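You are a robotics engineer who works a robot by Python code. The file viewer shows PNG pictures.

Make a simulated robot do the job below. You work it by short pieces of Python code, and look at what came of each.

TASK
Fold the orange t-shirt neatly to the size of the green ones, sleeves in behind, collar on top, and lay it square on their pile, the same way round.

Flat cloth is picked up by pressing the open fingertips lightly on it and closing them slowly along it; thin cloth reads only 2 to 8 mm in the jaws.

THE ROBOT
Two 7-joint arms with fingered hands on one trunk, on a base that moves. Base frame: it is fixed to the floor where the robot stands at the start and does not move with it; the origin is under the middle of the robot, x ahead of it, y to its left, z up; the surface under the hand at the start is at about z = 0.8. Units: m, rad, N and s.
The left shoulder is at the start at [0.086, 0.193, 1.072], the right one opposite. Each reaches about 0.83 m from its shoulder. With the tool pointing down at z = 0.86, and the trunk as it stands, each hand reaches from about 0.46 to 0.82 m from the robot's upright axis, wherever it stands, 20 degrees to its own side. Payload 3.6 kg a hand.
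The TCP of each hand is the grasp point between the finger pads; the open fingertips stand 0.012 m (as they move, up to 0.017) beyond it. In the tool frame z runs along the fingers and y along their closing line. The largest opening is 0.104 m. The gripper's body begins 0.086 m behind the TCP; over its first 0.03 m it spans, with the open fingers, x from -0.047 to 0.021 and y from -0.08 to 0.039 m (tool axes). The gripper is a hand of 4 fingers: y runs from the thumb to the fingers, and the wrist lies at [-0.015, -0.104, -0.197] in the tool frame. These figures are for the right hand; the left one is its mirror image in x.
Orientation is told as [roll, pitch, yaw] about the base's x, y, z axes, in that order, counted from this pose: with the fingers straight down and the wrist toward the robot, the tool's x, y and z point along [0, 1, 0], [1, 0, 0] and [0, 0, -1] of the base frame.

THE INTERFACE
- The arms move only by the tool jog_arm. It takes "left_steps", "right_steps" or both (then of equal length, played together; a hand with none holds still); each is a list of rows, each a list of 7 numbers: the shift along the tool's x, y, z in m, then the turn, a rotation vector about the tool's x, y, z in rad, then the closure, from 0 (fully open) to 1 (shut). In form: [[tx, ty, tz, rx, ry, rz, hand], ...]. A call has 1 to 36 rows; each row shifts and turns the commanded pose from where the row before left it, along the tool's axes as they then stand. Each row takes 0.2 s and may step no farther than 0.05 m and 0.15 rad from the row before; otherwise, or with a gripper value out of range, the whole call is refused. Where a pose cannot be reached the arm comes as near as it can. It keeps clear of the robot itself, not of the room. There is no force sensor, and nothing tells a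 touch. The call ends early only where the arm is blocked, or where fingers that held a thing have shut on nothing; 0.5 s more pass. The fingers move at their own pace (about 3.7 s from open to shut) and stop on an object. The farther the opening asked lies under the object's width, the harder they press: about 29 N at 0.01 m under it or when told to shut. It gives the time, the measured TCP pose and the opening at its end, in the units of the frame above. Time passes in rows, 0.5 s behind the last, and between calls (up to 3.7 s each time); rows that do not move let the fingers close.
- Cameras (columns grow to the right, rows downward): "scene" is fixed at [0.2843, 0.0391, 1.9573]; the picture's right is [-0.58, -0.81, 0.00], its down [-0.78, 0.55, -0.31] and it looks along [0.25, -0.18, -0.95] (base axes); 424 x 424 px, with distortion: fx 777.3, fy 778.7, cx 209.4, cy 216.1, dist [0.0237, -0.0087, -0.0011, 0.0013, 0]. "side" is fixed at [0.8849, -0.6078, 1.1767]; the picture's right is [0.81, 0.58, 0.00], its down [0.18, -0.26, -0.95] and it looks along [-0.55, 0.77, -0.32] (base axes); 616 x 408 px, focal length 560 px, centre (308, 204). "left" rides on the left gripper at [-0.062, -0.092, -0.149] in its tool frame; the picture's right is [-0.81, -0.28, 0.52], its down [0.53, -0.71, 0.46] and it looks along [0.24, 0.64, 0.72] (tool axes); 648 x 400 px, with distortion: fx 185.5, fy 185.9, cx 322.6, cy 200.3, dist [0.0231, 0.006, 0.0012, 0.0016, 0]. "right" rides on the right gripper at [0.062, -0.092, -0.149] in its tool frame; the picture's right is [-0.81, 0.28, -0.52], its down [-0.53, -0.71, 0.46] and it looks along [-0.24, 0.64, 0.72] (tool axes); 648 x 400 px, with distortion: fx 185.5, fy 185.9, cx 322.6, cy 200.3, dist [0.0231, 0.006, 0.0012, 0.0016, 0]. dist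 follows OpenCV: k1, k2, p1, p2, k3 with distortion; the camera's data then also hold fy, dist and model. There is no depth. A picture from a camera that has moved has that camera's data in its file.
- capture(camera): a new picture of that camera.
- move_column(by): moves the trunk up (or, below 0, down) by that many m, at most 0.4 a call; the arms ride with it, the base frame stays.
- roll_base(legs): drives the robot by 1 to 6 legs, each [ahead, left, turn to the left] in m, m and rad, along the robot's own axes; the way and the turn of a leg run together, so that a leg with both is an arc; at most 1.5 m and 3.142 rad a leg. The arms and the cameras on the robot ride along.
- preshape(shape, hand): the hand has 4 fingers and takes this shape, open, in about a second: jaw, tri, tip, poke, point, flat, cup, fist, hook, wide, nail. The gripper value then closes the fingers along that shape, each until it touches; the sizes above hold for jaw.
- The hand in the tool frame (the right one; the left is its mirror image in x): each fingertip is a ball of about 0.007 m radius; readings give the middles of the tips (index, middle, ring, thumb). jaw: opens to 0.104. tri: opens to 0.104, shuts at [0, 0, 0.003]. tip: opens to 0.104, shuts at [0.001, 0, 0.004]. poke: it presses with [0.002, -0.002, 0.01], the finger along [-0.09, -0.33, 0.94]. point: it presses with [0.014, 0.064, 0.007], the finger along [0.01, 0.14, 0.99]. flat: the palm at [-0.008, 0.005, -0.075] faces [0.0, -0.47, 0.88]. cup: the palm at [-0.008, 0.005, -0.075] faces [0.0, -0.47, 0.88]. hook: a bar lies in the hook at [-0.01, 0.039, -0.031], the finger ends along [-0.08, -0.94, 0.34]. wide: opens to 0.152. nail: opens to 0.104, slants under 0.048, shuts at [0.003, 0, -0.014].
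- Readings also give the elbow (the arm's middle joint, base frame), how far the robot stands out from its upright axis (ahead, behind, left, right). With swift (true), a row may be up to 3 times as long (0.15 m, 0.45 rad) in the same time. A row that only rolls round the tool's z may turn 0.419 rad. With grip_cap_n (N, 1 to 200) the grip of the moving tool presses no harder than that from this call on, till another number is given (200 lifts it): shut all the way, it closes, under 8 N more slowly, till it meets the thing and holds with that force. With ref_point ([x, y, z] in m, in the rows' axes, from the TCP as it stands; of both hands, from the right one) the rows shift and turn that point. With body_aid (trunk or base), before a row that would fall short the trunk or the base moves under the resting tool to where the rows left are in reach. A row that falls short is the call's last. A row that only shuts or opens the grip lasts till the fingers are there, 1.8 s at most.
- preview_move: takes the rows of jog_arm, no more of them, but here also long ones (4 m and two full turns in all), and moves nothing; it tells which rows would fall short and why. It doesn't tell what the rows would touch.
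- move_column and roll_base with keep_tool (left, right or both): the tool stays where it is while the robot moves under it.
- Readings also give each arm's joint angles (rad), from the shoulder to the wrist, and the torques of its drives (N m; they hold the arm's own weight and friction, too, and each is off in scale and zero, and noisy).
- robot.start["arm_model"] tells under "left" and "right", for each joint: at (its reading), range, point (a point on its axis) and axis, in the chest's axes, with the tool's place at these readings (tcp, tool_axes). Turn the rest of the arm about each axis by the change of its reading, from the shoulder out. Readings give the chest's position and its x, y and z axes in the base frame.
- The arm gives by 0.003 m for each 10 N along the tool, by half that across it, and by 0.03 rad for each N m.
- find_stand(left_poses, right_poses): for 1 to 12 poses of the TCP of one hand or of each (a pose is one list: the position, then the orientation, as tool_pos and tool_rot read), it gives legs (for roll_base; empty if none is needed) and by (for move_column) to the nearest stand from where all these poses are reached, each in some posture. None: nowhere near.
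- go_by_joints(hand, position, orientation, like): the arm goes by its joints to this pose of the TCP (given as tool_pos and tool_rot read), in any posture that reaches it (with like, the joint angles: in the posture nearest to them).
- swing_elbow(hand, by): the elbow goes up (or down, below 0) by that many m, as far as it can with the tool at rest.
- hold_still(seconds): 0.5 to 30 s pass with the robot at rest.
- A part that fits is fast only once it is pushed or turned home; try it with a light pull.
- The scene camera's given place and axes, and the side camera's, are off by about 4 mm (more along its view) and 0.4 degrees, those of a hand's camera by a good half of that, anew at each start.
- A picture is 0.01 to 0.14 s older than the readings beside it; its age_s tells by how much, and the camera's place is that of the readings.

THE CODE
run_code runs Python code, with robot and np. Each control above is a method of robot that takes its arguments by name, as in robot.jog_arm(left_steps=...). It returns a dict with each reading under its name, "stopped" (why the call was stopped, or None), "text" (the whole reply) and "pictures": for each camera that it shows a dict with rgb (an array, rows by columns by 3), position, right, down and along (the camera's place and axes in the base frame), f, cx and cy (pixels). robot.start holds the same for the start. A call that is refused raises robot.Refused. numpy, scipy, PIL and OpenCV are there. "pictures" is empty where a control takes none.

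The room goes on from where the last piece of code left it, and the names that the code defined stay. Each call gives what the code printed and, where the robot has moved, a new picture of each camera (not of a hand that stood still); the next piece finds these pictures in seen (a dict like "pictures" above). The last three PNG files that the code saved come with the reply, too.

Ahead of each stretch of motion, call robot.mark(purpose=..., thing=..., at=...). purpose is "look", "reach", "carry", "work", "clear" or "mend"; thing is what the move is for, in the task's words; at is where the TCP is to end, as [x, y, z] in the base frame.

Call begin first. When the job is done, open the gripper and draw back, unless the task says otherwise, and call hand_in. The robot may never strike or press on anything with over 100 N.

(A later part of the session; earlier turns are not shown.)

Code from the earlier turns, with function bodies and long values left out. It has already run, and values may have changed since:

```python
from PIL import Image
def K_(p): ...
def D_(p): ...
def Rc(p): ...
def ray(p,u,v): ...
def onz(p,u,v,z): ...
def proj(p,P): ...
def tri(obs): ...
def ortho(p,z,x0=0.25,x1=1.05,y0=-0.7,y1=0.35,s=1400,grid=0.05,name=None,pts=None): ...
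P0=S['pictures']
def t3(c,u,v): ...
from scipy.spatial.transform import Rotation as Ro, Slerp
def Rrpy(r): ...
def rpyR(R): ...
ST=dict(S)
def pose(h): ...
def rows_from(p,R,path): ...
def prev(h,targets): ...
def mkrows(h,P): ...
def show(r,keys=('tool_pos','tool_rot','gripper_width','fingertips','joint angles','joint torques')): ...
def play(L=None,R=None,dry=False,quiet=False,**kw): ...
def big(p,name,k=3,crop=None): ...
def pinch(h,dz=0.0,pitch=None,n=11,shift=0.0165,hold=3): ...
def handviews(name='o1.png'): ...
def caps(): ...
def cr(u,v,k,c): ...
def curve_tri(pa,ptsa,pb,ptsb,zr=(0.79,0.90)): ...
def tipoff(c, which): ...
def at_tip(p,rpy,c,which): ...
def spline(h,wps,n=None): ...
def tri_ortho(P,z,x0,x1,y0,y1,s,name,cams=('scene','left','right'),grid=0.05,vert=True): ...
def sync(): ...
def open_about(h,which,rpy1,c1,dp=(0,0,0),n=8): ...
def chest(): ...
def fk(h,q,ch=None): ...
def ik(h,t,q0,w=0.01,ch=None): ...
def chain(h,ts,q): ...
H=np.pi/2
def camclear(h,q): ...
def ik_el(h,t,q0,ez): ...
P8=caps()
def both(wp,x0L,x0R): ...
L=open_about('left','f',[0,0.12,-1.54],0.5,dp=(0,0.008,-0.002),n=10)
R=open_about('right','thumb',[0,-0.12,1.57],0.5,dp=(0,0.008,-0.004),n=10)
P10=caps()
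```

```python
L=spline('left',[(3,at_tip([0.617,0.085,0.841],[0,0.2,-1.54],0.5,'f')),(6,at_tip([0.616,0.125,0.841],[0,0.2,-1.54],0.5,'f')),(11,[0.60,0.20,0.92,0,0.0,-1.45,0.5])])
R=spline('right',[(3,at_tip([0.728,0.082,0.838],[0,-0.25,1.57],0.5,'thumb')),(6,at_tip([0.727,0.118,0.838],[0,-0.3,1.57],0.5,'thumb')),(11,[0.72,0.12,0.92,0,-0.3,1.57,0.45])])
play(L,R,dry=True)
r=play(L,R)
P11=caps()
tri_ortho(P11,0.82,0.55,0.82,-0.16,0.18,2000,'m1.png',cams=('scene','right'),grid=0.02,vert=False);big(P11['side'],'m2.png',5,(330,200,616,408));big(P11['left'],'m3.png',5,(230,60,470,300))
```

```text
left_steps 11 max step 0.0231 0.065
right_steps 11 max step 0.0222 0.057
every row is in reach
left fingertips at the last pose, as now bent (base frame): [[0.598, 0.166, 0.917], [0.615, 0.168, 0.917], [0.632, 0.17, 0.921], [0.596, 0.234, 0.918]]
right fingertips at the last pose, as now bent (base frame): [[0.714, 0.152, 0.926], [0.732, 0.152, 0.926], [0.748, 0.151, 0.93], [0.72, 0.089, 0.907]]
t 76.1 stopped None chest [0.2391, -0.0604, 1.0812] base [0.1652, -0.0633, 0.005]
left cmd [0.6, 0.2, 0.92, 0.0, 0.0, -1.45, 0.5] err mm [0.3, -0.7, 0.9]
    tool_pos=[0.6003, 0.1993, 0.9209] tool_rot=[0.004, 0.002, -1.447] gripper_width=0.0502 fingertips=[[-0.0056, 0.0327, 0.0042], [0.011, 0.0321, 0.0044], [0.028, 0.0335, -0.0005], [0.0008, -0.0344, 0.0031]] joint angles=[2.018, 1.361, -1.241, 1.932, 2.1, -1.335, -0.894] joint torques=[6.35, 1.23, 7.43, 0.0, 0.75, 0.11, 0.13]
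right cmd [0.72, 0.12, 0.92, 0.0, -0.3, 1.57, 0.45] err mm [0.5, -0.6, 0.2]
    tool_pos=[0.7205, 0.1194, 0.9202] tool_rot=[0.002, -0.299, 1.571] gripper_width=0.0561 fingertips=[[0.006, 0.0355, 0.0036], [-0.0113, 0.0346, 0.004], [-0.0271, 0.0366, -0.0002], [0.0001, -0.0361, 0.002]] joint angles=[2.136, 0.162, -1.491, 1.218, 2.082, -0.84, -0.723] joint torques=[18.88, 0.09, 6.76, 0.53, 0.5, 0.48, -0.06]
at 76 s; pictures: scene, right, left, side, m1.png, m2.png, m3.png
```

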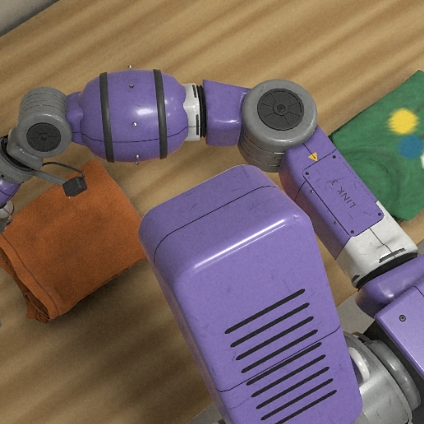

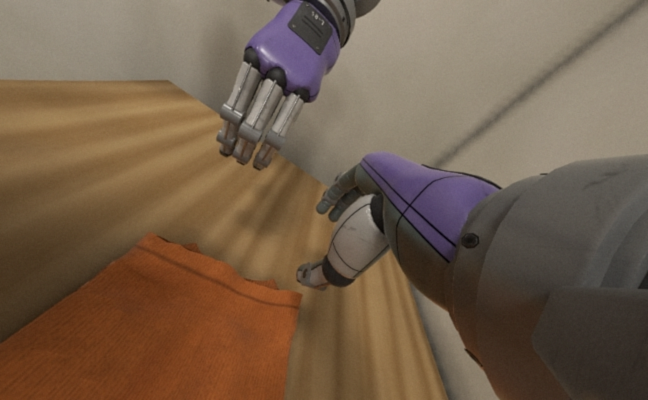

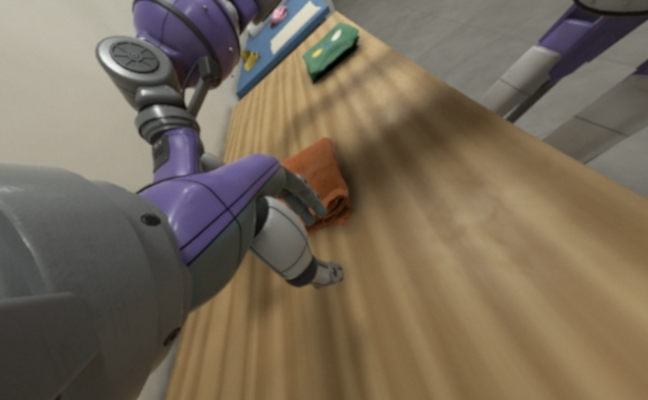

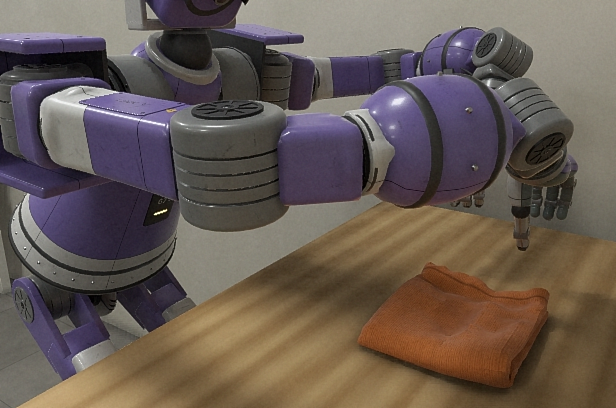

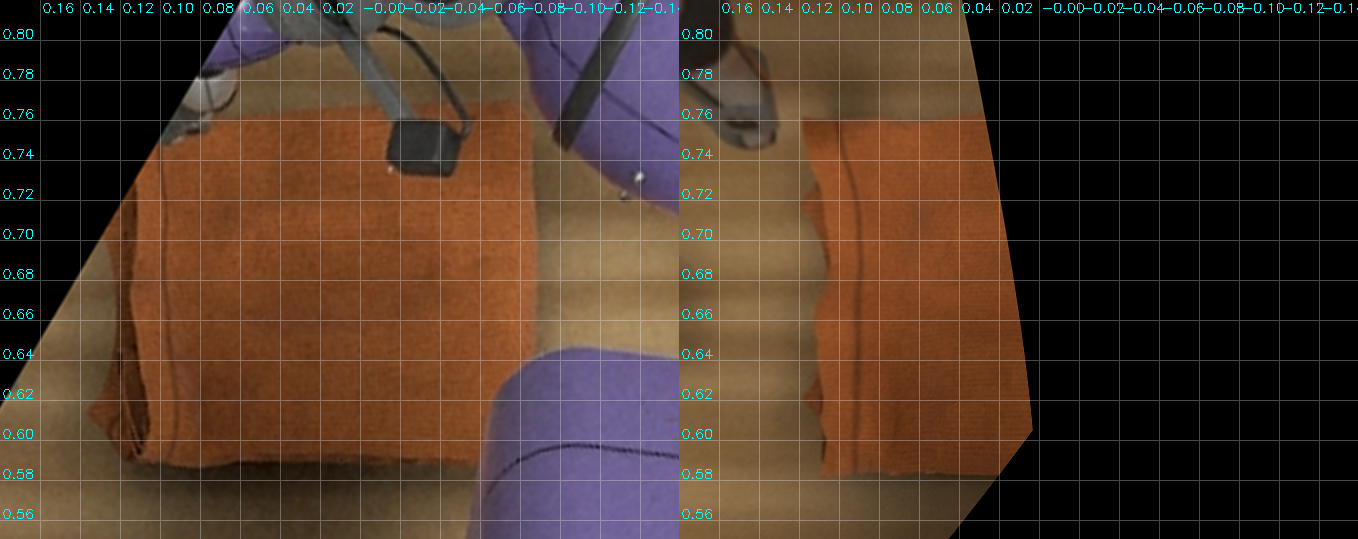

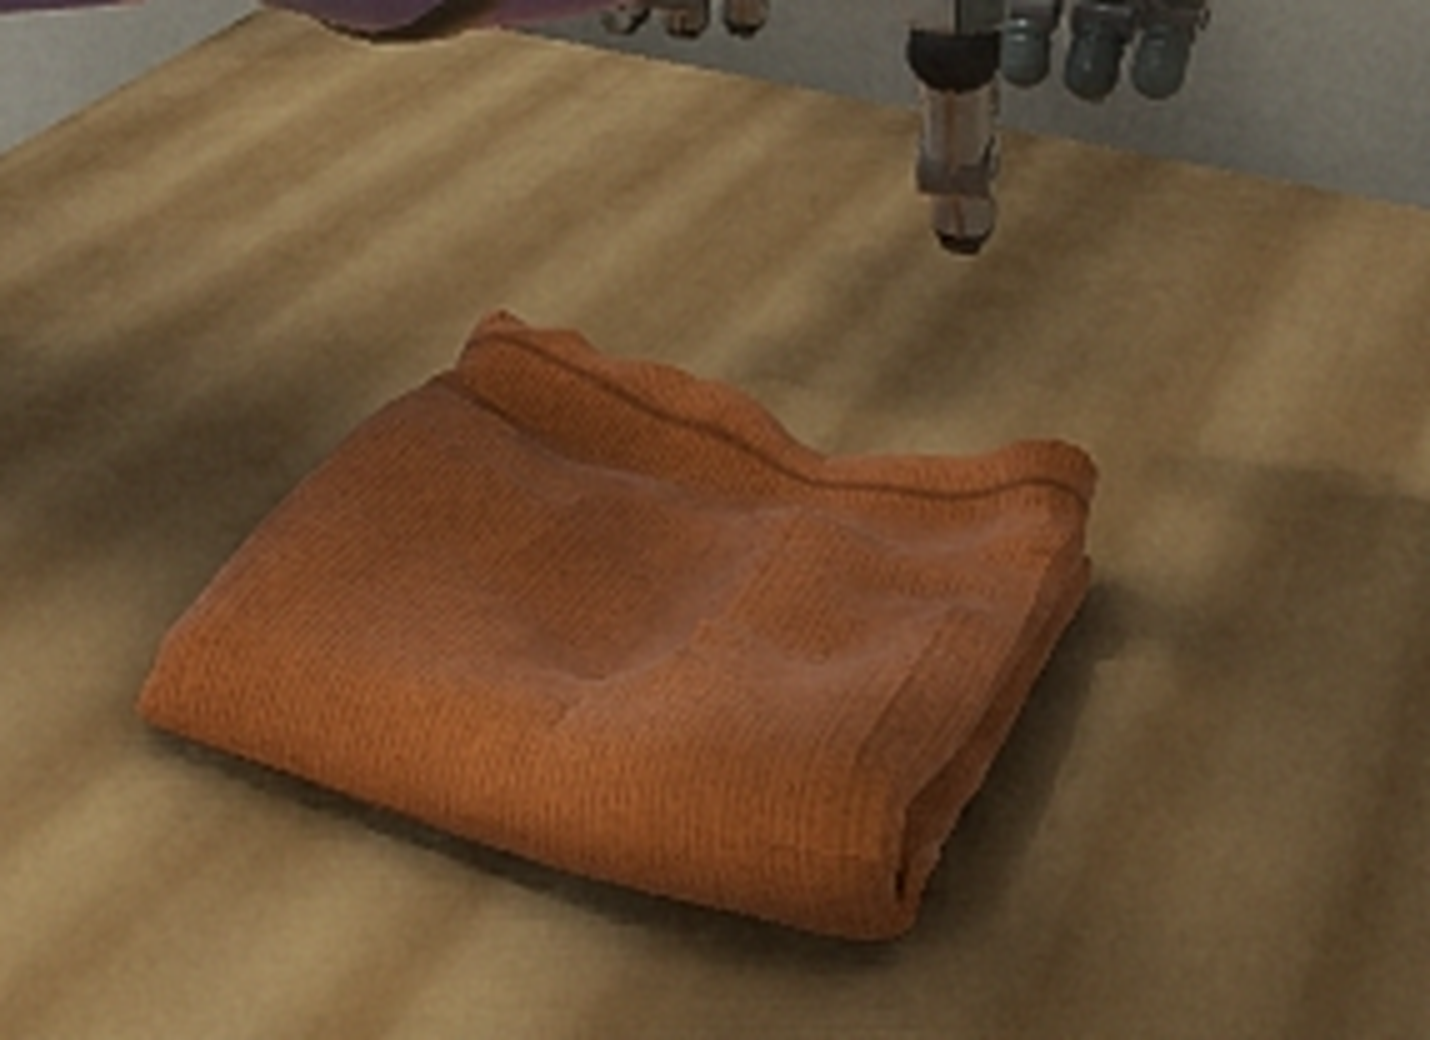

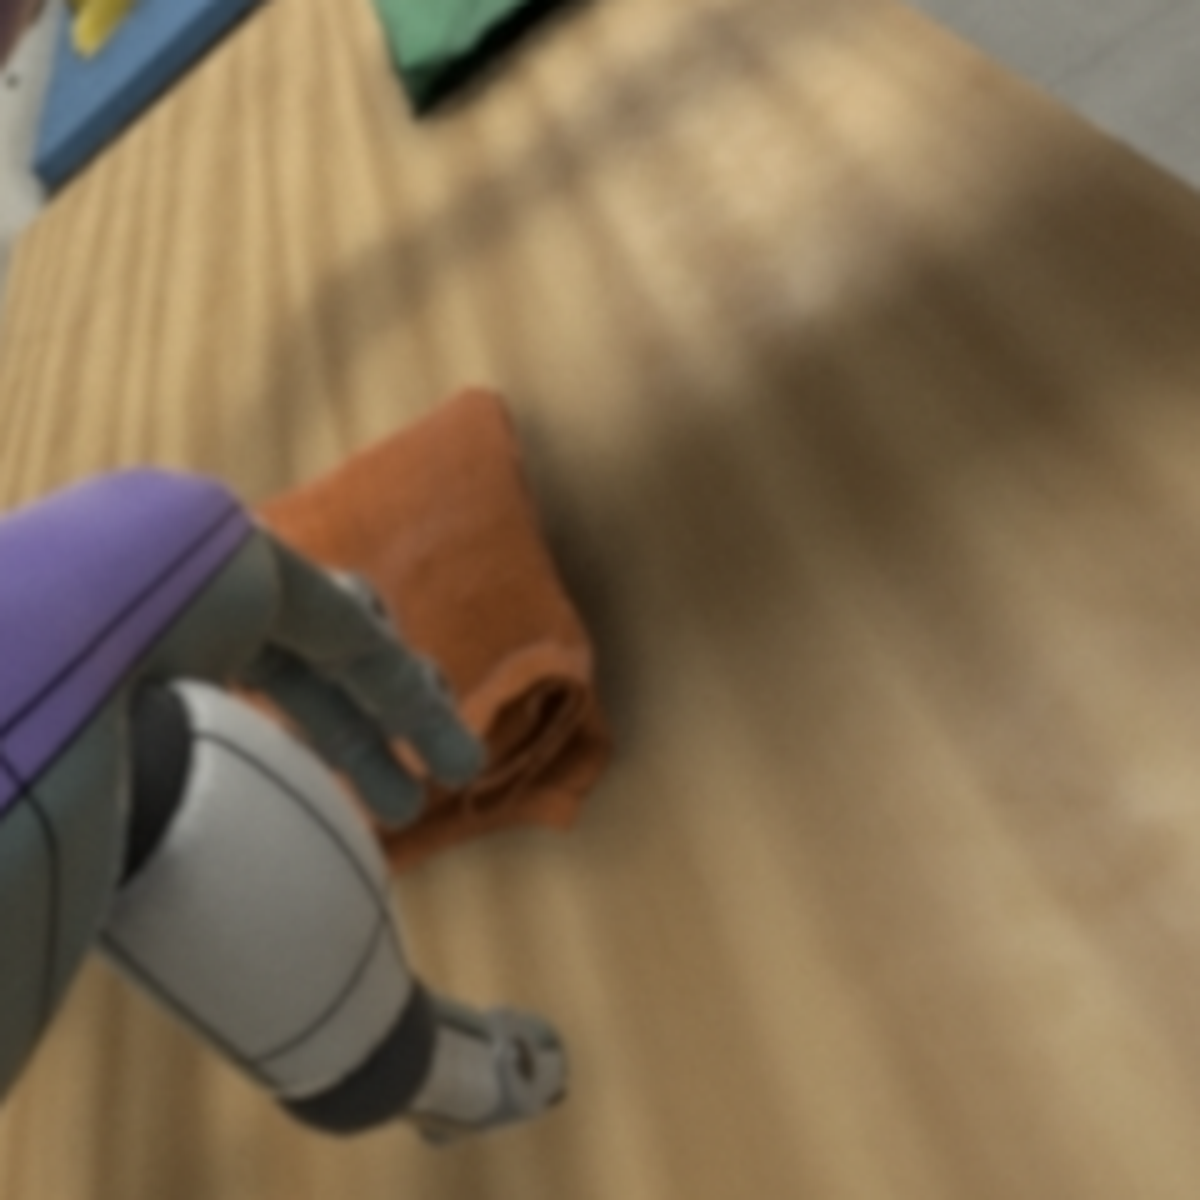

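```python
def ch_for(bx,by,th):
    c,C=chest(); b=np.array(ST['robot x, y, heading']); Rz=Ro.from_euler('z',th-b[2]).as_matrix()
    return Rz@(c-np.array([b[0],b[1],0]))+np.array([bx,by,0]),Rz@C
def chain2(h,ts,q,ch=None):
    for t in ts:
        q,e,pts=ik(h,np.array(t,float),q,ch=ch); print(np.round(t,2),'q',q.round(2),'e',round(e,3),'el',pts[3].round(2),'wr',pts[5].round(2),camclear(h,q))
    return q
q=chain2('right',[[0.68,-0.075,0.825,0,-0.45,H],[0.67,-0.04,0.95,0,-0.3,H],[0.66,-0.05,1.06,0,-0.1,1.2],[0.63,-0.15,1.085,0,0,0.5],[0.6,-0.25,1.085,0,0.1,-0.3]],np.array(ST['right_joint angles']))
lay=[[0.55,-0.32,1.085,0,0.2,-1.0],[0.49,-0.38,1.07,0,0.3,-1.52],[0.492,-0.47,1.01,0,0.45,-1.52],[0.494,-0.55,0.93,0,0.55,-1.52],[0.496,-0.58,0.875,0,0.6,-1.52]]
for b in [(0.165,-0.063,0),(0.0,-0.1,0),(0.0,-0.2,0),(0.03,-0.1,-0.5)]:
    print('base',b); chain2('right',lay,q,ch_for(*b))
big(P8['left'],'m1.png',6,(280,0,480,170)); big(P10['scene'],'m2.png',8,(310,55,424,230))
print('table end',onz(P8['left'],*cr(435,31,3,(200,0)),0.8),onz(P8['left'],*cr(0,432,3,(200,0)),0.8))
```

```text
[ 0.68 -0.08  0.82  0.   -0.45  1.57] q [ 1.77  0.77 -1.35  1.63  2.23 -0.82 -1.15] e 0.001 el [ 0.48 -0.45  0.98] wr [ 0.7  -0.25  0.96] (0.086, 0.032)
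[ 0.67 -0.04  0.95  0.   -0.3   1.57] q [ 2.14  0.69 -1.41  1.73  2.12 -0.92 -0.69] e 0.0 el [ 0.52 -0.43  1.07] wr [ 0.69 -0.2   1.11] (0.087, 0.03)
[ 0.66 -0.05  1.06  0.   -0.1   1.2 ] q [ 2.54  0.65 -1.48  1.79  1.94 -1.06 -0.01] e 0.001 el [ 0.5  -0.42  1.17] wr [ 0.63 -0.17  1.25] (0.092, 0.004)
[ 0.63 -0.15  1.08  0.    0.    0.5 ] q [ 2.8   0.86 -1.57  2.05  1.72 -1.32  0.77] e 0.001 el [ 0.44 -0.47  1.2 ] wr [ 0.55 -0.21  1.28] (0.092, -0.042)
[ 0.6  -0.25  1.08  0.    0.1  -0.3 ] q [ 2.97  0.96 -1.68  2.13  1.7  -1.73  1.42] e 0.0 el [ 0.4  -0.49  1.21] wr [ 0.52 -0.24  1.29] (0.092, -0.061)
base (0.165, -0.063, 0)
[ 0.55 -0.32  1.08  0.    0.2  -1.  ] q [ 2.97  1.09 -1.69  2.16  1.8  -2.01  1.98] e 0.025 el [ 0.38 -0.52  1.19] wr [ 0.51 -0.28  1.28] (0.092, -0.051)
[ 0.49 -0.38  1.07  0.    0.3  -1.52] q [ 2.97  1.31 -1.78  2.29  1.89 -2.01  2.45] e 0.083 el [ 0.33 -0.55  1.14] wr [ 0.49 -0.33  1.24] (0.092, -0.04)
[ 0.49 -0.47  1.01  0.    0.45 -1.52] q [ 1.66  1.77 -0.56  2.13  1.75 -2.01  1.92] e 0.006 el [ 0.23 -0.56  1.11] wr [ 0.47 -0.46  1.23] (0.092, -0.051)
[ 0.49 -0.55  0.93  0.    0.55 -1.52] q [ 1.63  1.91 -0.92  1.92  1.68 -1.64  1.58] e 0.0 el [ 0.19 -0.55  1.13] wr [ 0.48 -0.56  1.15] (0.092, -0.071)
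[ 0.5  -0.58  0.88  0.    0.6  -1.52] q [ 1.6   1.89 -1.09  1.79  1.68 -1.46  1.46] e 0.0 el [ 0.2  -0.56  1.12] wr [ 0.48 -0.61  1.1 ] (0.092, -0.075)
base (0.0, -0.1, 0)
[ 0.55 -0.32  1.08  0.    0.2  -1.  ] q [ 2.85  0.68 -1.84  1.54  1.64 -1.86  1.72] e 0.0 el [ 0.3  -0.47  1.23] wr [ 0.5  -0.28  1.3 ] (0.092, -0.061)
[ 0.49 -0.38  1.07  0.    0.3  -1.52] q [ 2.92  0.88 -1.9   1.68  1.78 -2.01  2.19] e 0.0 el [ 0.26 -0.51  1.21] wr [ 0.47 -0.34  1.29] (0.092, -0.048)
[ 0.49 -0.47  1.01  0.    0.45 -1.52] q [ 2.85  1.14 -1.95  1.63  1.67 -1.88  1.94] e 0.0 el [ 0.22 -0.56  1.16] wr [ 0.48 -0.46  1.23] (0.092, -0.061)
[ 0.49 -0.55  0.93  0.    0.55 -1.52] q [ 2.73  1.28 -2.02  1.47  1.62 -1.68  1.67] e 0.0 el [ 0.19 -0.58  1.12] wr [ 0.48 -0.56  1.15] (0.092, -0.071)
[ 0.5  -0.58  0.88  0.    0.6  -1.52] q [ 2.61  1.3  -2.06  1.35  1.65 -1.53  1.55] e 0.0 el [ 0.19 -0.58  1.1 ] wr [ 0.48 -0.61  1.1 ] (0.092, -0.075)
base (0.0, -0.2, 0)
[ 0.55 -0.32  1.08  0.    0.2  -1.  ] q [ 2.83  0.44 -1.81  1.46  1.73 -1.86  1.89] e 0.001 el [ 0.33 -0.5   1.25] wr [ 0.5  -0.28  1.3 ] (0.092, -0.062)
[ 0.49 -0.38  1.07  0.    0.3  -1.52] q [ 2.91  0.65 -1.88  1.68  1.93 -1.95  2.42] e 0.0 el [ 0.29 -0.56  1.24] wr [ 0.47 -0.34  1.29] (0.092, -0.045)
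[ 0.49 -0.47  1.01  0.    0.45 -1.52] q [ 2.85  0.98 -1.94  1.77  1.81 -1.82  2.23] e 0.0 el [ 0.25 -0.63  1.18] wr [ 0.48 -0.46  1.23] (0.092, -0.06)
[ 0.49 -0.55  0.93  0.    0.55 -1.52] q [ 2.74  1.2  -2.02  1.72  1.69 -1.66  1.99] e 0.0 el [ 0.21 -0.67  1.13] wr [ 0.48 -0.56  1.15] (0.092, -0.074)
[ 0.5  -0.58  0.88  0.    0.6  -1.52] q [ 2.64  1.26 -2.07  1.66  1.66 -1.52  1.88] e 0.0 el [ 0.2  -0.68  1.11] wr [ 0.48 -0.61  1.1 ] (0.092, -0.081)
base (0.03, -0.1, -0.5)
[ 0.55 -0.32  1.08  0.    0.2  -1.  ] q [ 2.76  0.03 -1.71  1.14  1.71 -1.71  1.55] e 0.001 el [ 0.26 -0.42  1.24] wr [ 0.5  -0.28  1.3 ] (0.092, -0.066)
[ 0.49 -0.38  1.07  0.    0.3  -1.52] q [ 2.79  0.23 -1.78  1.34  1.86 -1.83  2.03] e 0.0 el [ 0.22 -0.47  1.25] wr [ 0.47 -0.34  1.29] (0.092, -0.063)
[ 0.49 -0.47  1.01  0.    0.45 -1.52] q [ 2.65  0.44 -1.83  1.32  1.81 -1.7   1.84] e 0.0 el [ 0.2  -0.53  1.2 ] wr [ 0.48 -0.46  1.23] (0.092, -0.071)
[ 0.49 -0.55  0.93  0.    0.55 -1.52] q [ 2.48  0.54 -1.87  1.16  1.77 -1.56  1.6 ] e 0.0 el [ 0.19 -0.56  1.15] wr [ 0.48 -0.56  1.15] (0.092, -0.075)
[ 0.5  -0.58  0.88  0.    0.6  -1.52] q [ 2.36  0.54 -1.87  1.03  1.77 -1.48  1.48] e 0.0 el [ 0.2  -0.56  1.11] wr [ 0.48 -0.61  1.1 ] (0.092, -0.075)
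table end [ 0.37871752 -0.89104851  0.8       ] [ 1.00263428 -0.90002269  0.8       ]
at 76 s; pictures: m1.png, m2.png
```

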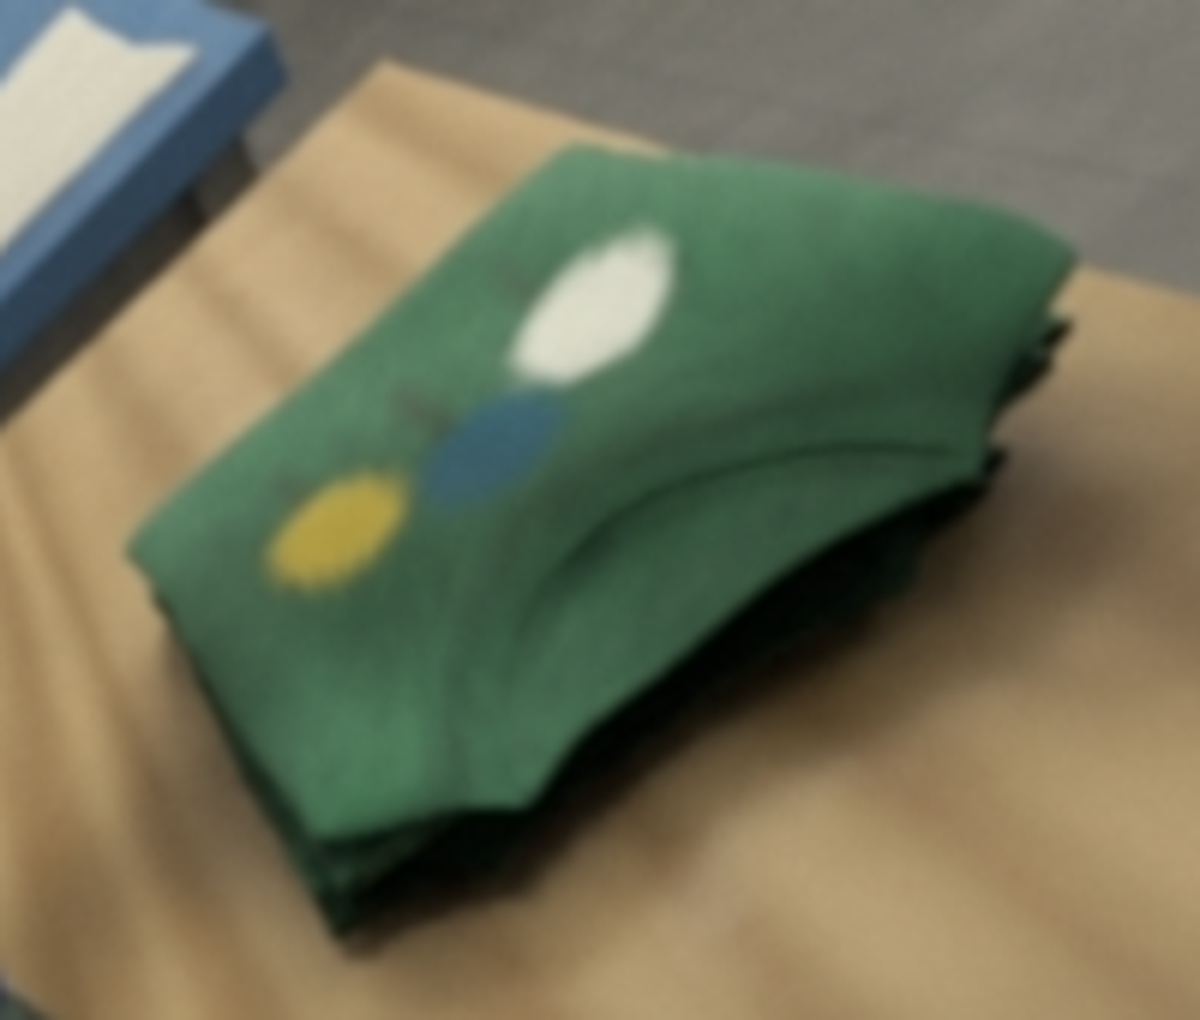

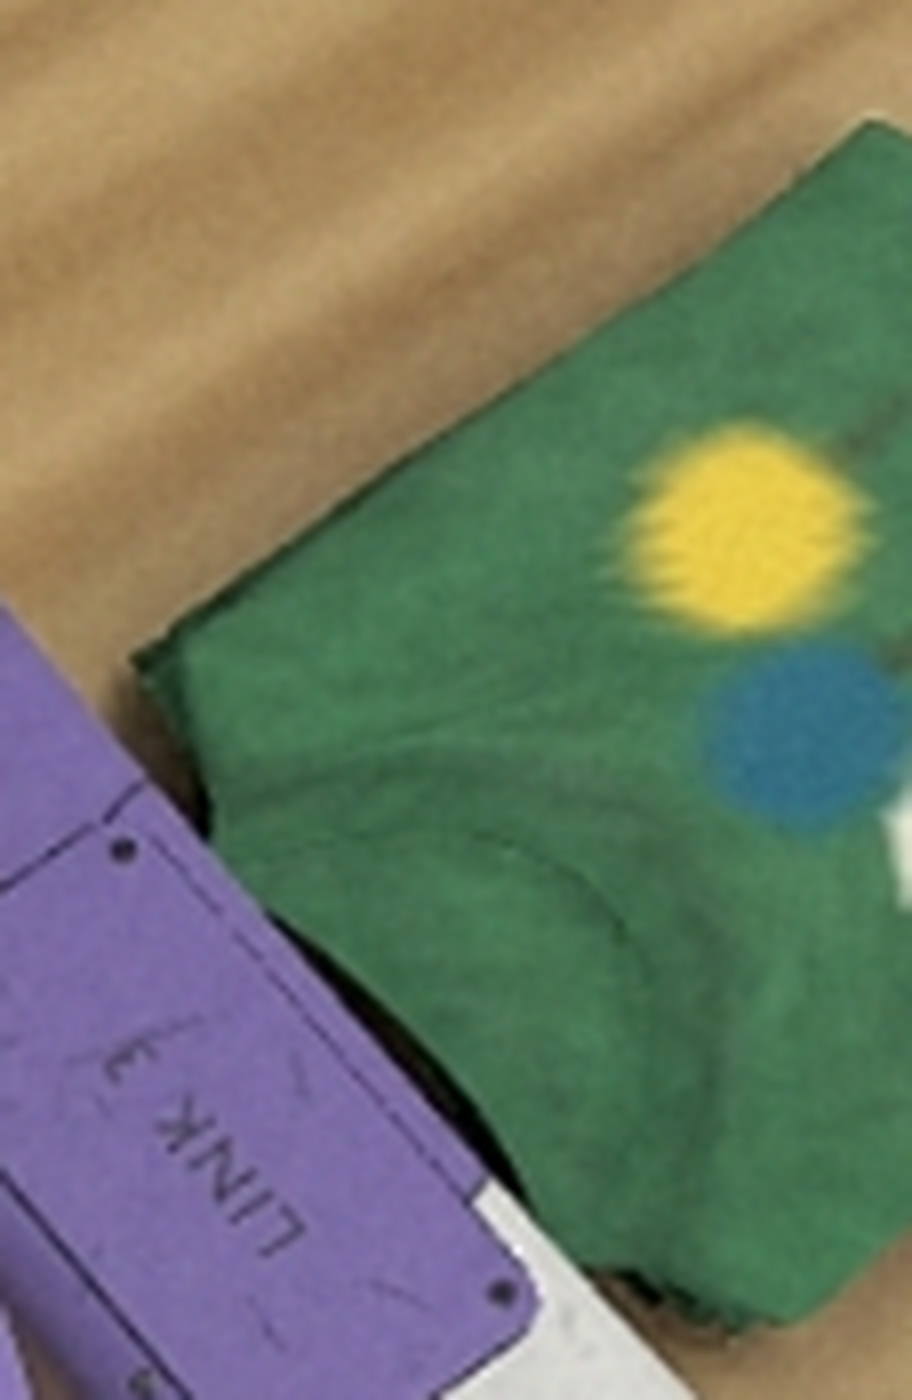

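```python
l=lambda u,v:(P8['left'],*cr(u,v,6,(280,0))); rr=lambda u,v:(P0['right'],*cr(u,v,7,(310,240))); sc=lambda u,v:(P10['scene'],*cr(u,v,8,(310,55)))
G={}
for n,o in dict(farfold=[l(128,552),sc(875,120)],nearfold=[l(572,145),rr(762,857)],nearsh=[l(1077,255),rr(250,688),sc(790,1322)],neartip=[l(983,478),rr(180,482),sc(578,1262)],
   farsh=[l(315,835),sc(183,655)],fartip=[l(527,805),t3('scene',1006,490)],yellow=[l(338,530),rr(552,320),sc(745,530)],blue=[l(495,448),rr(505,425),sc(805,738)],white=[l(597,307),rr(545,592)]).items():
    X,e=tri(o); G[n]=X; print(n,X.round(4),e)
ims=[ortho(p,0.838,0.36,0.62,-0.64,-0.34,s=2200,grid=0.02) for p in (P8['left'],P0['right'],P10['scene'])]
Image.fromarray(np.hstack(ims)).save('m1.png')
```

```text
farfold [ 0.5845 -0.5864  0.8408] [0.0003, 0.0003]
nearfold [ 0.4154 -0.6066  0.8355] [0.001, 0.001]
nearsh [ 0.4004 -0.4182  0.8356] [0.0039, 0.0042, 0.005]
neartip [ 0.4353 -0.3942  0.8259] [0.0023, 0.0012, 0.0025]
farsh [ 0.5747 -0.4005  0.8473] [0.0025, 0.0025]
fartip [ 0.5378 -0.3791  0.8393] [0.001, 0.001]
yellow [ 0.53   -0.512   0.8393] [0.0024, 0.004, 0.0032]
blue [ 0.4898 -0.4934  0.8397] [0.0025, 0.0037, 0.0033]
white [ 0.4509 -0.5185  0.8377] [0.0015, 0.0015]
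at 76 s; pictures: m1.png
```

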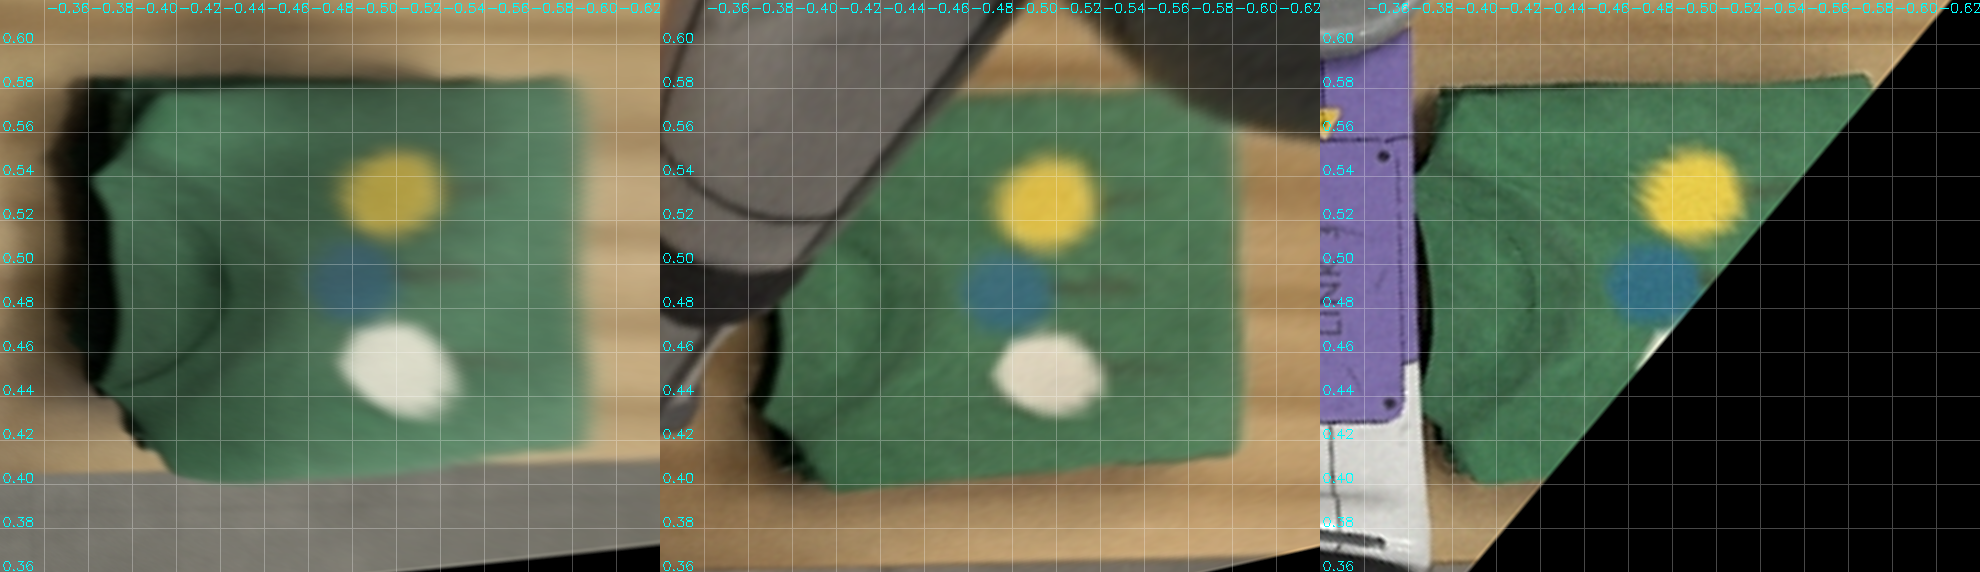

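```python
B1=(0.02,-0.08,-0.3)
def to_now(t,b1):
    b=np.array(ST['robot x, y, heading']); d=b[2]-b1[2]; Rz=Ro.from_euler('z',d).as_matrix()
    t=np.array(t,float); p=Rz@(t[:3]-np.array([b1[0],b1[1],0]))+np.array([b[0],b[1],0]); return list(np.r_[p,t[3],t[4],t[5]+d])
pre=[[0.68,-0.08,0.87,0,-0.07,1.62],[0.68,-0.06,0.815,0,-0.07,1.62],[0.68,-0.04,0.95,0,-0.15,1.62],[0.68,-0.06,1.06,0,-0.1,1.3],[0.683,-0.11,1.085,0,0,0.6],[0.685,-0.16,1.085,0,0.1,-0.3]]
lay=[[0.487,-0.335,1.085,0,0.2,-1.0],[0.485,-0.37,1.07,0,0.3,-1.515],[0.492,-0.47,1.01,0,0.45,-1.515],[0.495,-0.55,0.93,0,0.55,-1.515],[0.497,-0.575,0.865,0,0.6,-1.515]]
print(prev('right',pre+[to_now(t,B1) for t in lay]))
q=chain2('right',pre,np.array(ST['right_joint angles'])); chain2('right',lay,q,ch_for(*B1))
R=spline('right',[(6,[0.688,-0.04,0.90,0,-0.15,1.61,0.55]),(10,[0.680,-0.085,0.862,0,-0.07,1.62,0.58])])
play(None,R,dry=True)
robot.mark(purpose='reach',thing='folded orange t-shirt: its fold edge',at=[0.68,-0.082,0.813])
r=play(None,R)
P12=caps()
tri_ortho(P12,0.815,0.55,0.82,-0.16,0.18,2000,'m1.png',cams=('right','side'),grid=0.02,vert=False);big(P12['right'],'m2.png',4,(100,100,420,400))
```

```text
every row is in reach
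right fingertips at the last pose, as now bent (base frame): [[0.783, -0.415, 0.841], [0.767, -0.421, 0.841], [0.753, -0.429, 0.844], [0.757, -0.363, 0.882]]
[ 0.68 -0.08  0.87  0.   -0.07  1.62] q [ 2.15  0.67 -1.58  1.66  2.03 -0.99 -0.77] e 0.0 el [ 0.52 -0.42  1.07] wr [ 0.7  -0.2   1.06] (0.083, 0.038)
[ 0.68 -0.06  0.82  0.   -0.07  1.62] q [ 2.06  0.61 -1.63  1.62  1.97 -0.9  -0.79] e 0.0 el [ 0.53 -0.41  1.04] wr [ 0.7  -0.18  1.  ] (0.086, 0.031)
[ 0.68 -0.04  0.95  0.   -0.15  1.62] q [ 2.25  0.59 -1.5   1.62  2.12 -1.03 -0.69] e 0.0 el [ 0.53 -0.4   1.09] wr [ 0.7  -0.17  1.13] (0.083, 0.039)
[ 0.68 -0.06  1.06  0.   -0.1   1.3 ] q [ 2.53  0.64 -1.51  1.66  2.07 -1.09 -0.24] e 0.0 el [ 0.51 -0.41  1.17] wr [ 0.66 -0.18  1.25] (0.089, 0.02)
[ 0.68 -0.11  1.08  0.    0.    0.6 ] q [ 2.78  0.69 -1.65  1.82  1.76 -1.2   0.59] e 0.001 el [ 0.47 -0.43  1.22] wr [ 0.61 -0.18  1.28] (0.092, -0.033)
[ 0.68 -0.16  1.08  0.    0.1  -0.3 ] q [ 2.95  0.58 -1.85  1.78  1.7  -1.54  1.43] e 0.0 el [ 0.46 -0.4   1.26] wr [ 0.6  -0.15  1.29] (0.092, -0.071)
[ 0.49 -0.34  1.08  0.    0.2  -1.  ] q [ 2.96  0.49 -1.9   1.64  1.81 -1.68  1.71] e 0.0 el [ 0.21 -0.47  1.27] wr [ 0.44 -0.29  1.3 ] (0.092, -0.071)
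[ 0.48 -0.37  1.07  0.    0.3  -1.52] q [ 2.94  0.49 -1.99  1.53  1.93 -1.78  2.07] e 0.0 el [ 0.22 -0.47  1.26] wr [ 0.47 -0.33  1.29] (0.092, -0.065)
[ 0.49 -0.47  1.01  0.    0.45 -1.52] q [ 2.81  0.71 -2.06  1.44  1.85 -1.65  1.82] e 0.0 el [ 0.2  -0.53  1.21] wr [ 0.48 -0.46  1.23] (0.092, -0.073)
[ 0.5  -0.55  0.93  0.    0.55 -1.52] q [ 2.63  0.81 -2.1   1.26  1.83 -1.51  1.57] e 0.0 el [ 0.19 -0.55  1.16] wr [ 0.48 -0.56  1.15] (0.092, -0.077)
[ 0.5  -0.57  0.86  0.    0.6  -1.52] q [ 2.49  0.82 -2.1   1.15  1.84 -1.39  1.47] e 0.0 el [ 0.2  -0.56  1.13] wr [ 0.48 -0.6   1.09] (0.092, -0.078)
right_steps 10 max step 0.0373 0.034
every row is in reach
right fingertips at the last pose, as now bent (base frame): [[0.672, -0.051, 0.86], [0.689, -0.05, 0.86], [0.705, -0.048, 0.864], [0.682, -0.121, 0.856]]
t 78.6 stopped None chest [0.2389, -0.0603, 1.0821] base [0.1652, -0.0633, 0.005]
left cmd [0.6, 0.2, 0.92, 0.0, 0.0, -1.45, 0.5] err mm [0.2, -0.4, 1.1]
    tool_pos=[0.6002, 0.1996, 0.9211] tool_rot=[0.002, 0.003, -1.447] gripper_width=0.0502 fingertips=[[-0.0056, 0.0327, 0.0042], [0.011, 0.0321, 0.0044], [0.028, 0.0335, -0.0005], [0.0008, -0.0344, 0.0031]] joint angles=[2.054, 1.363, -1.285, 1.93, 2.105, -1.328, -0.899] joint torques=[6.21, 0.53, 7.1, 0.16, 0.71, 0.11, 0.12]
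right cmd [0.68, -0.085, 0.862, 0.0, -0.07, 1.62, 0.58] err mm [0.1, 0.0, 0.0]
    tool_pos=[0.6801, -0.085, 0.862] tool_rot=[0.0, -0.075, 1.618] gripper_width=0.0434 fingertips=[[0.0056, 0.0293, 0.0044], [-0.0104, 0.0291, 0.0039], [-0.0271, 0.0303, 0.0001], [-0.0004, -0.0298, 0.0028]] joint angles=[2.128, 0.681, -1.578, 1.66, 2.026, -0.986, -0.792] joint torques=[16.3, 1.23, 6.99, 0.51, 0.35, 0.34, 0.01]
at 79 s; pictures: scene, right, side, m1.png, m2.png
```

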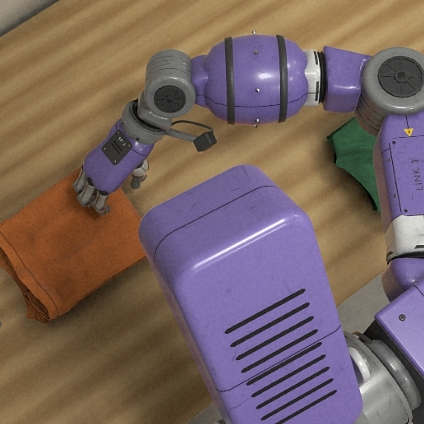

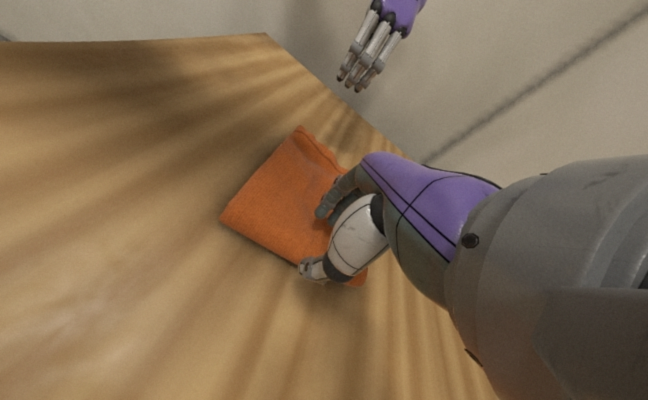

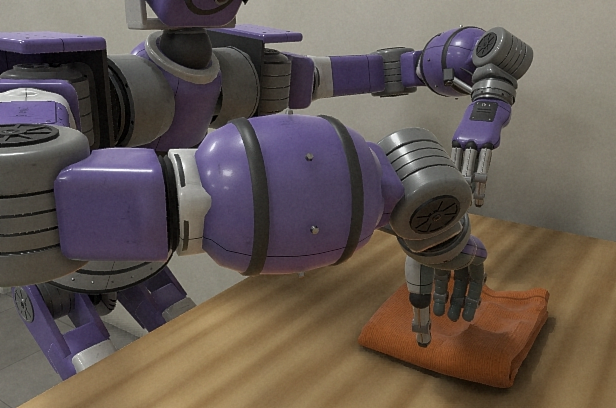

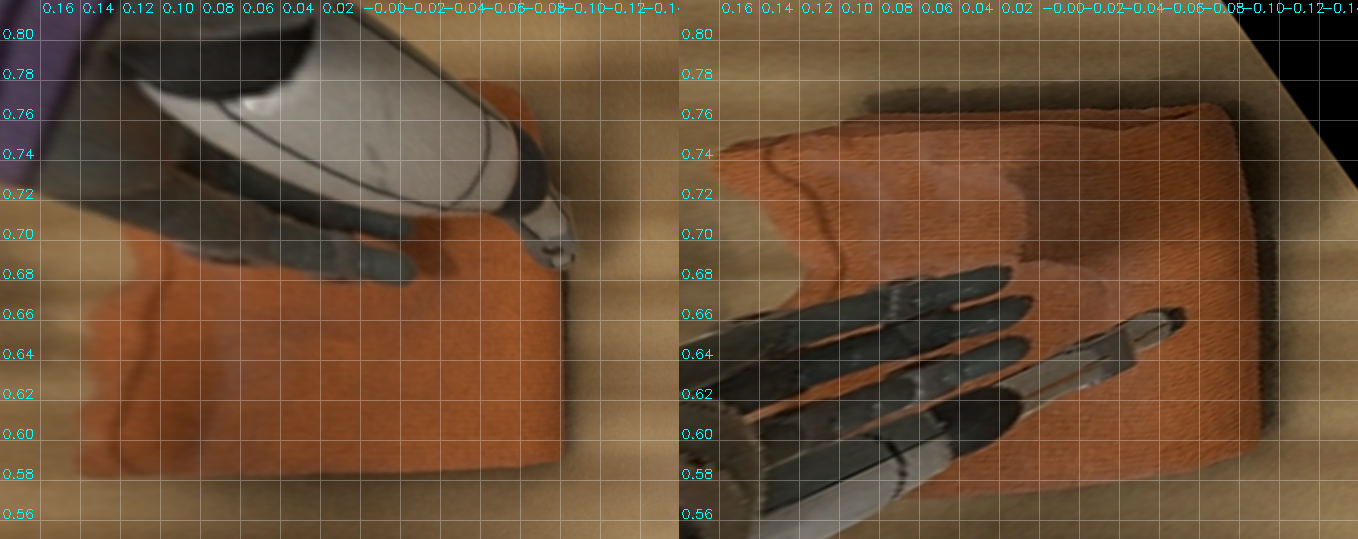

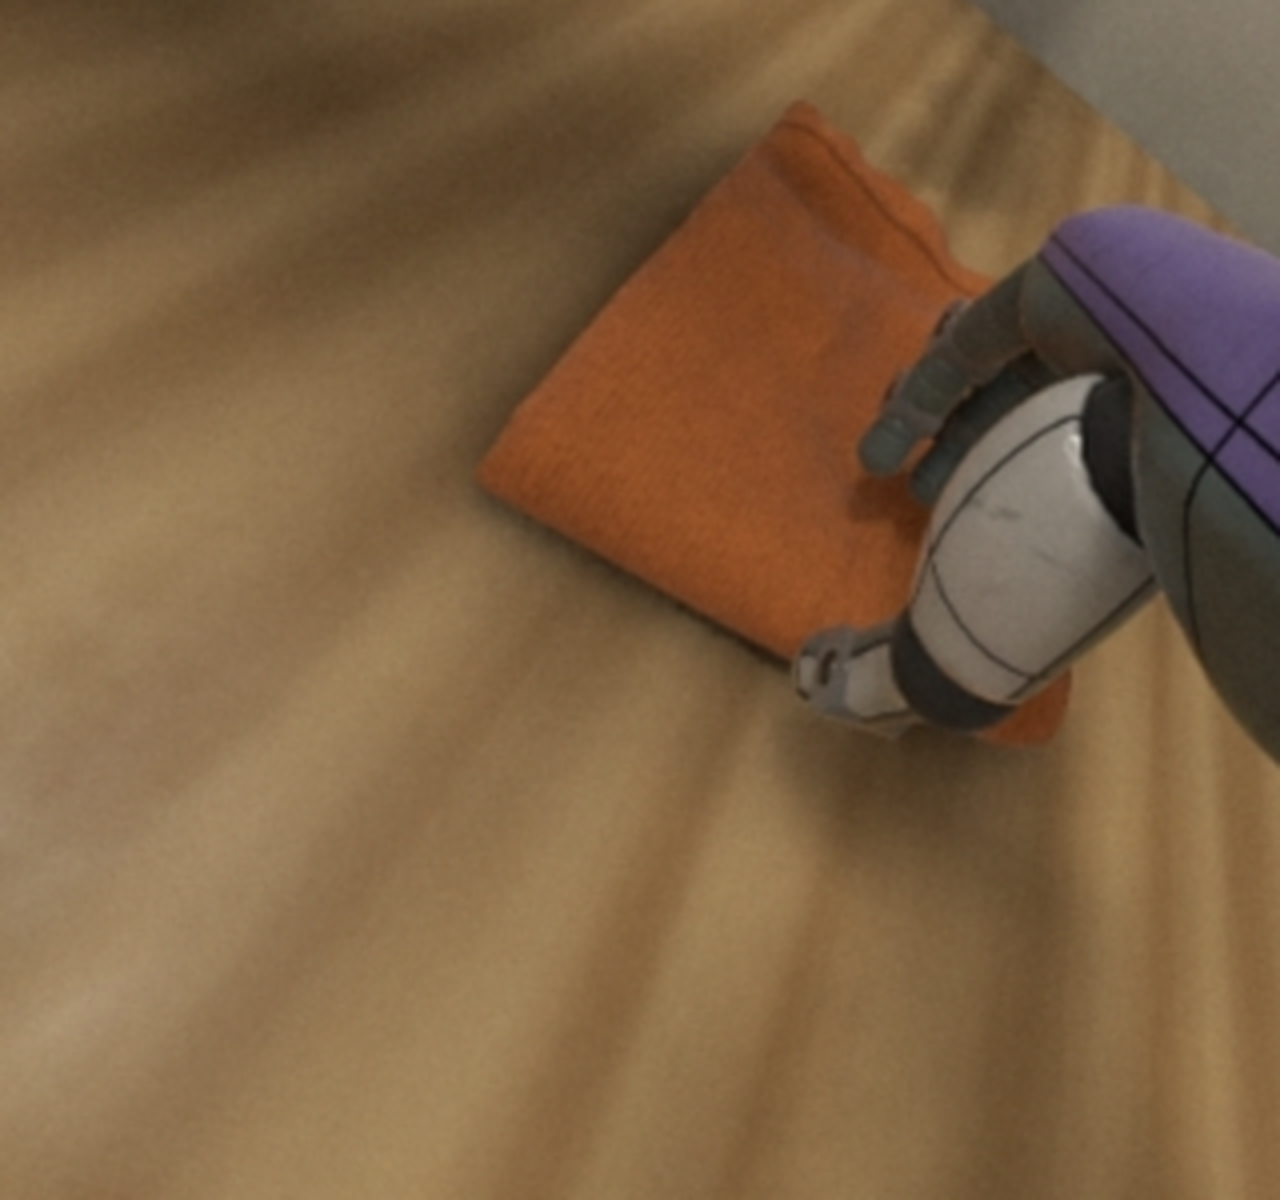

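```python
R=spline('right',[(6,[0.678,-0.085,0.8135,0,-0.075,1.62,0.58])])
r=play(None,R)
P12=caps()
big(P12['right'],'m1.png',5,(180,110,420,330));big(P12['side'],'m2.png',5,(330,200,616,408))
```

```text
t 80.1 stopped None chest [0.2387, -0.0605, 1.0813] base [0.1652, -0.0633, 0.005]
left cmd [0.6, 0.2, 0.92, 0.0, 0.0, -1.45, 0.5] err mm [-0.1, -0.5, 1.4]
    tool_pos=[0.5999, 0.1995, 0.9214] tool_rot=[0.004, 0.003, -1.447] gripper_width=0.0502 fingertips=[[-0.0056, 0.0327, 0.0042], [0.011, 0.0321, 0.0044], [0.028, 0.0335, -0.0005], [0.0008, -0.0344, 0.0031]] joint angles=[2.056, 1.363, -1.283, 1.93, 2.105, -1.33, -0.899] joint torques=[5.82, 0.53, 7.27, -0.13, 0.74, 0.19, 0.08]
right cmd [0.678, -0.085, 0.8135, 0.0, -0.075, 1.62, 0.58] err mm [1.0, -0.3, 2.8]
    tool_pos=[0.679, -0.0853, 0.8163] tool_rot=[-0.002, -0.078, 1.616] gripper_width=0.0434 fingertips=[[0.0056, 0.0293, 0.0044], [-0.0104, 0.0291, 0.0039], [-0.0269, 0.029, 0.0], [-0.0004, -0.0298, 0.0028]] joint angles=[2.054, 0.675, -1.614, 1.646, 1.993, -0.913, -0.845] joint torques=[13.27, 1.37, 5.11, 1.44, 0.02, -0.09, -0.08]
at 81 s; pictures: scene, right, side, m1.png, m2.png
```

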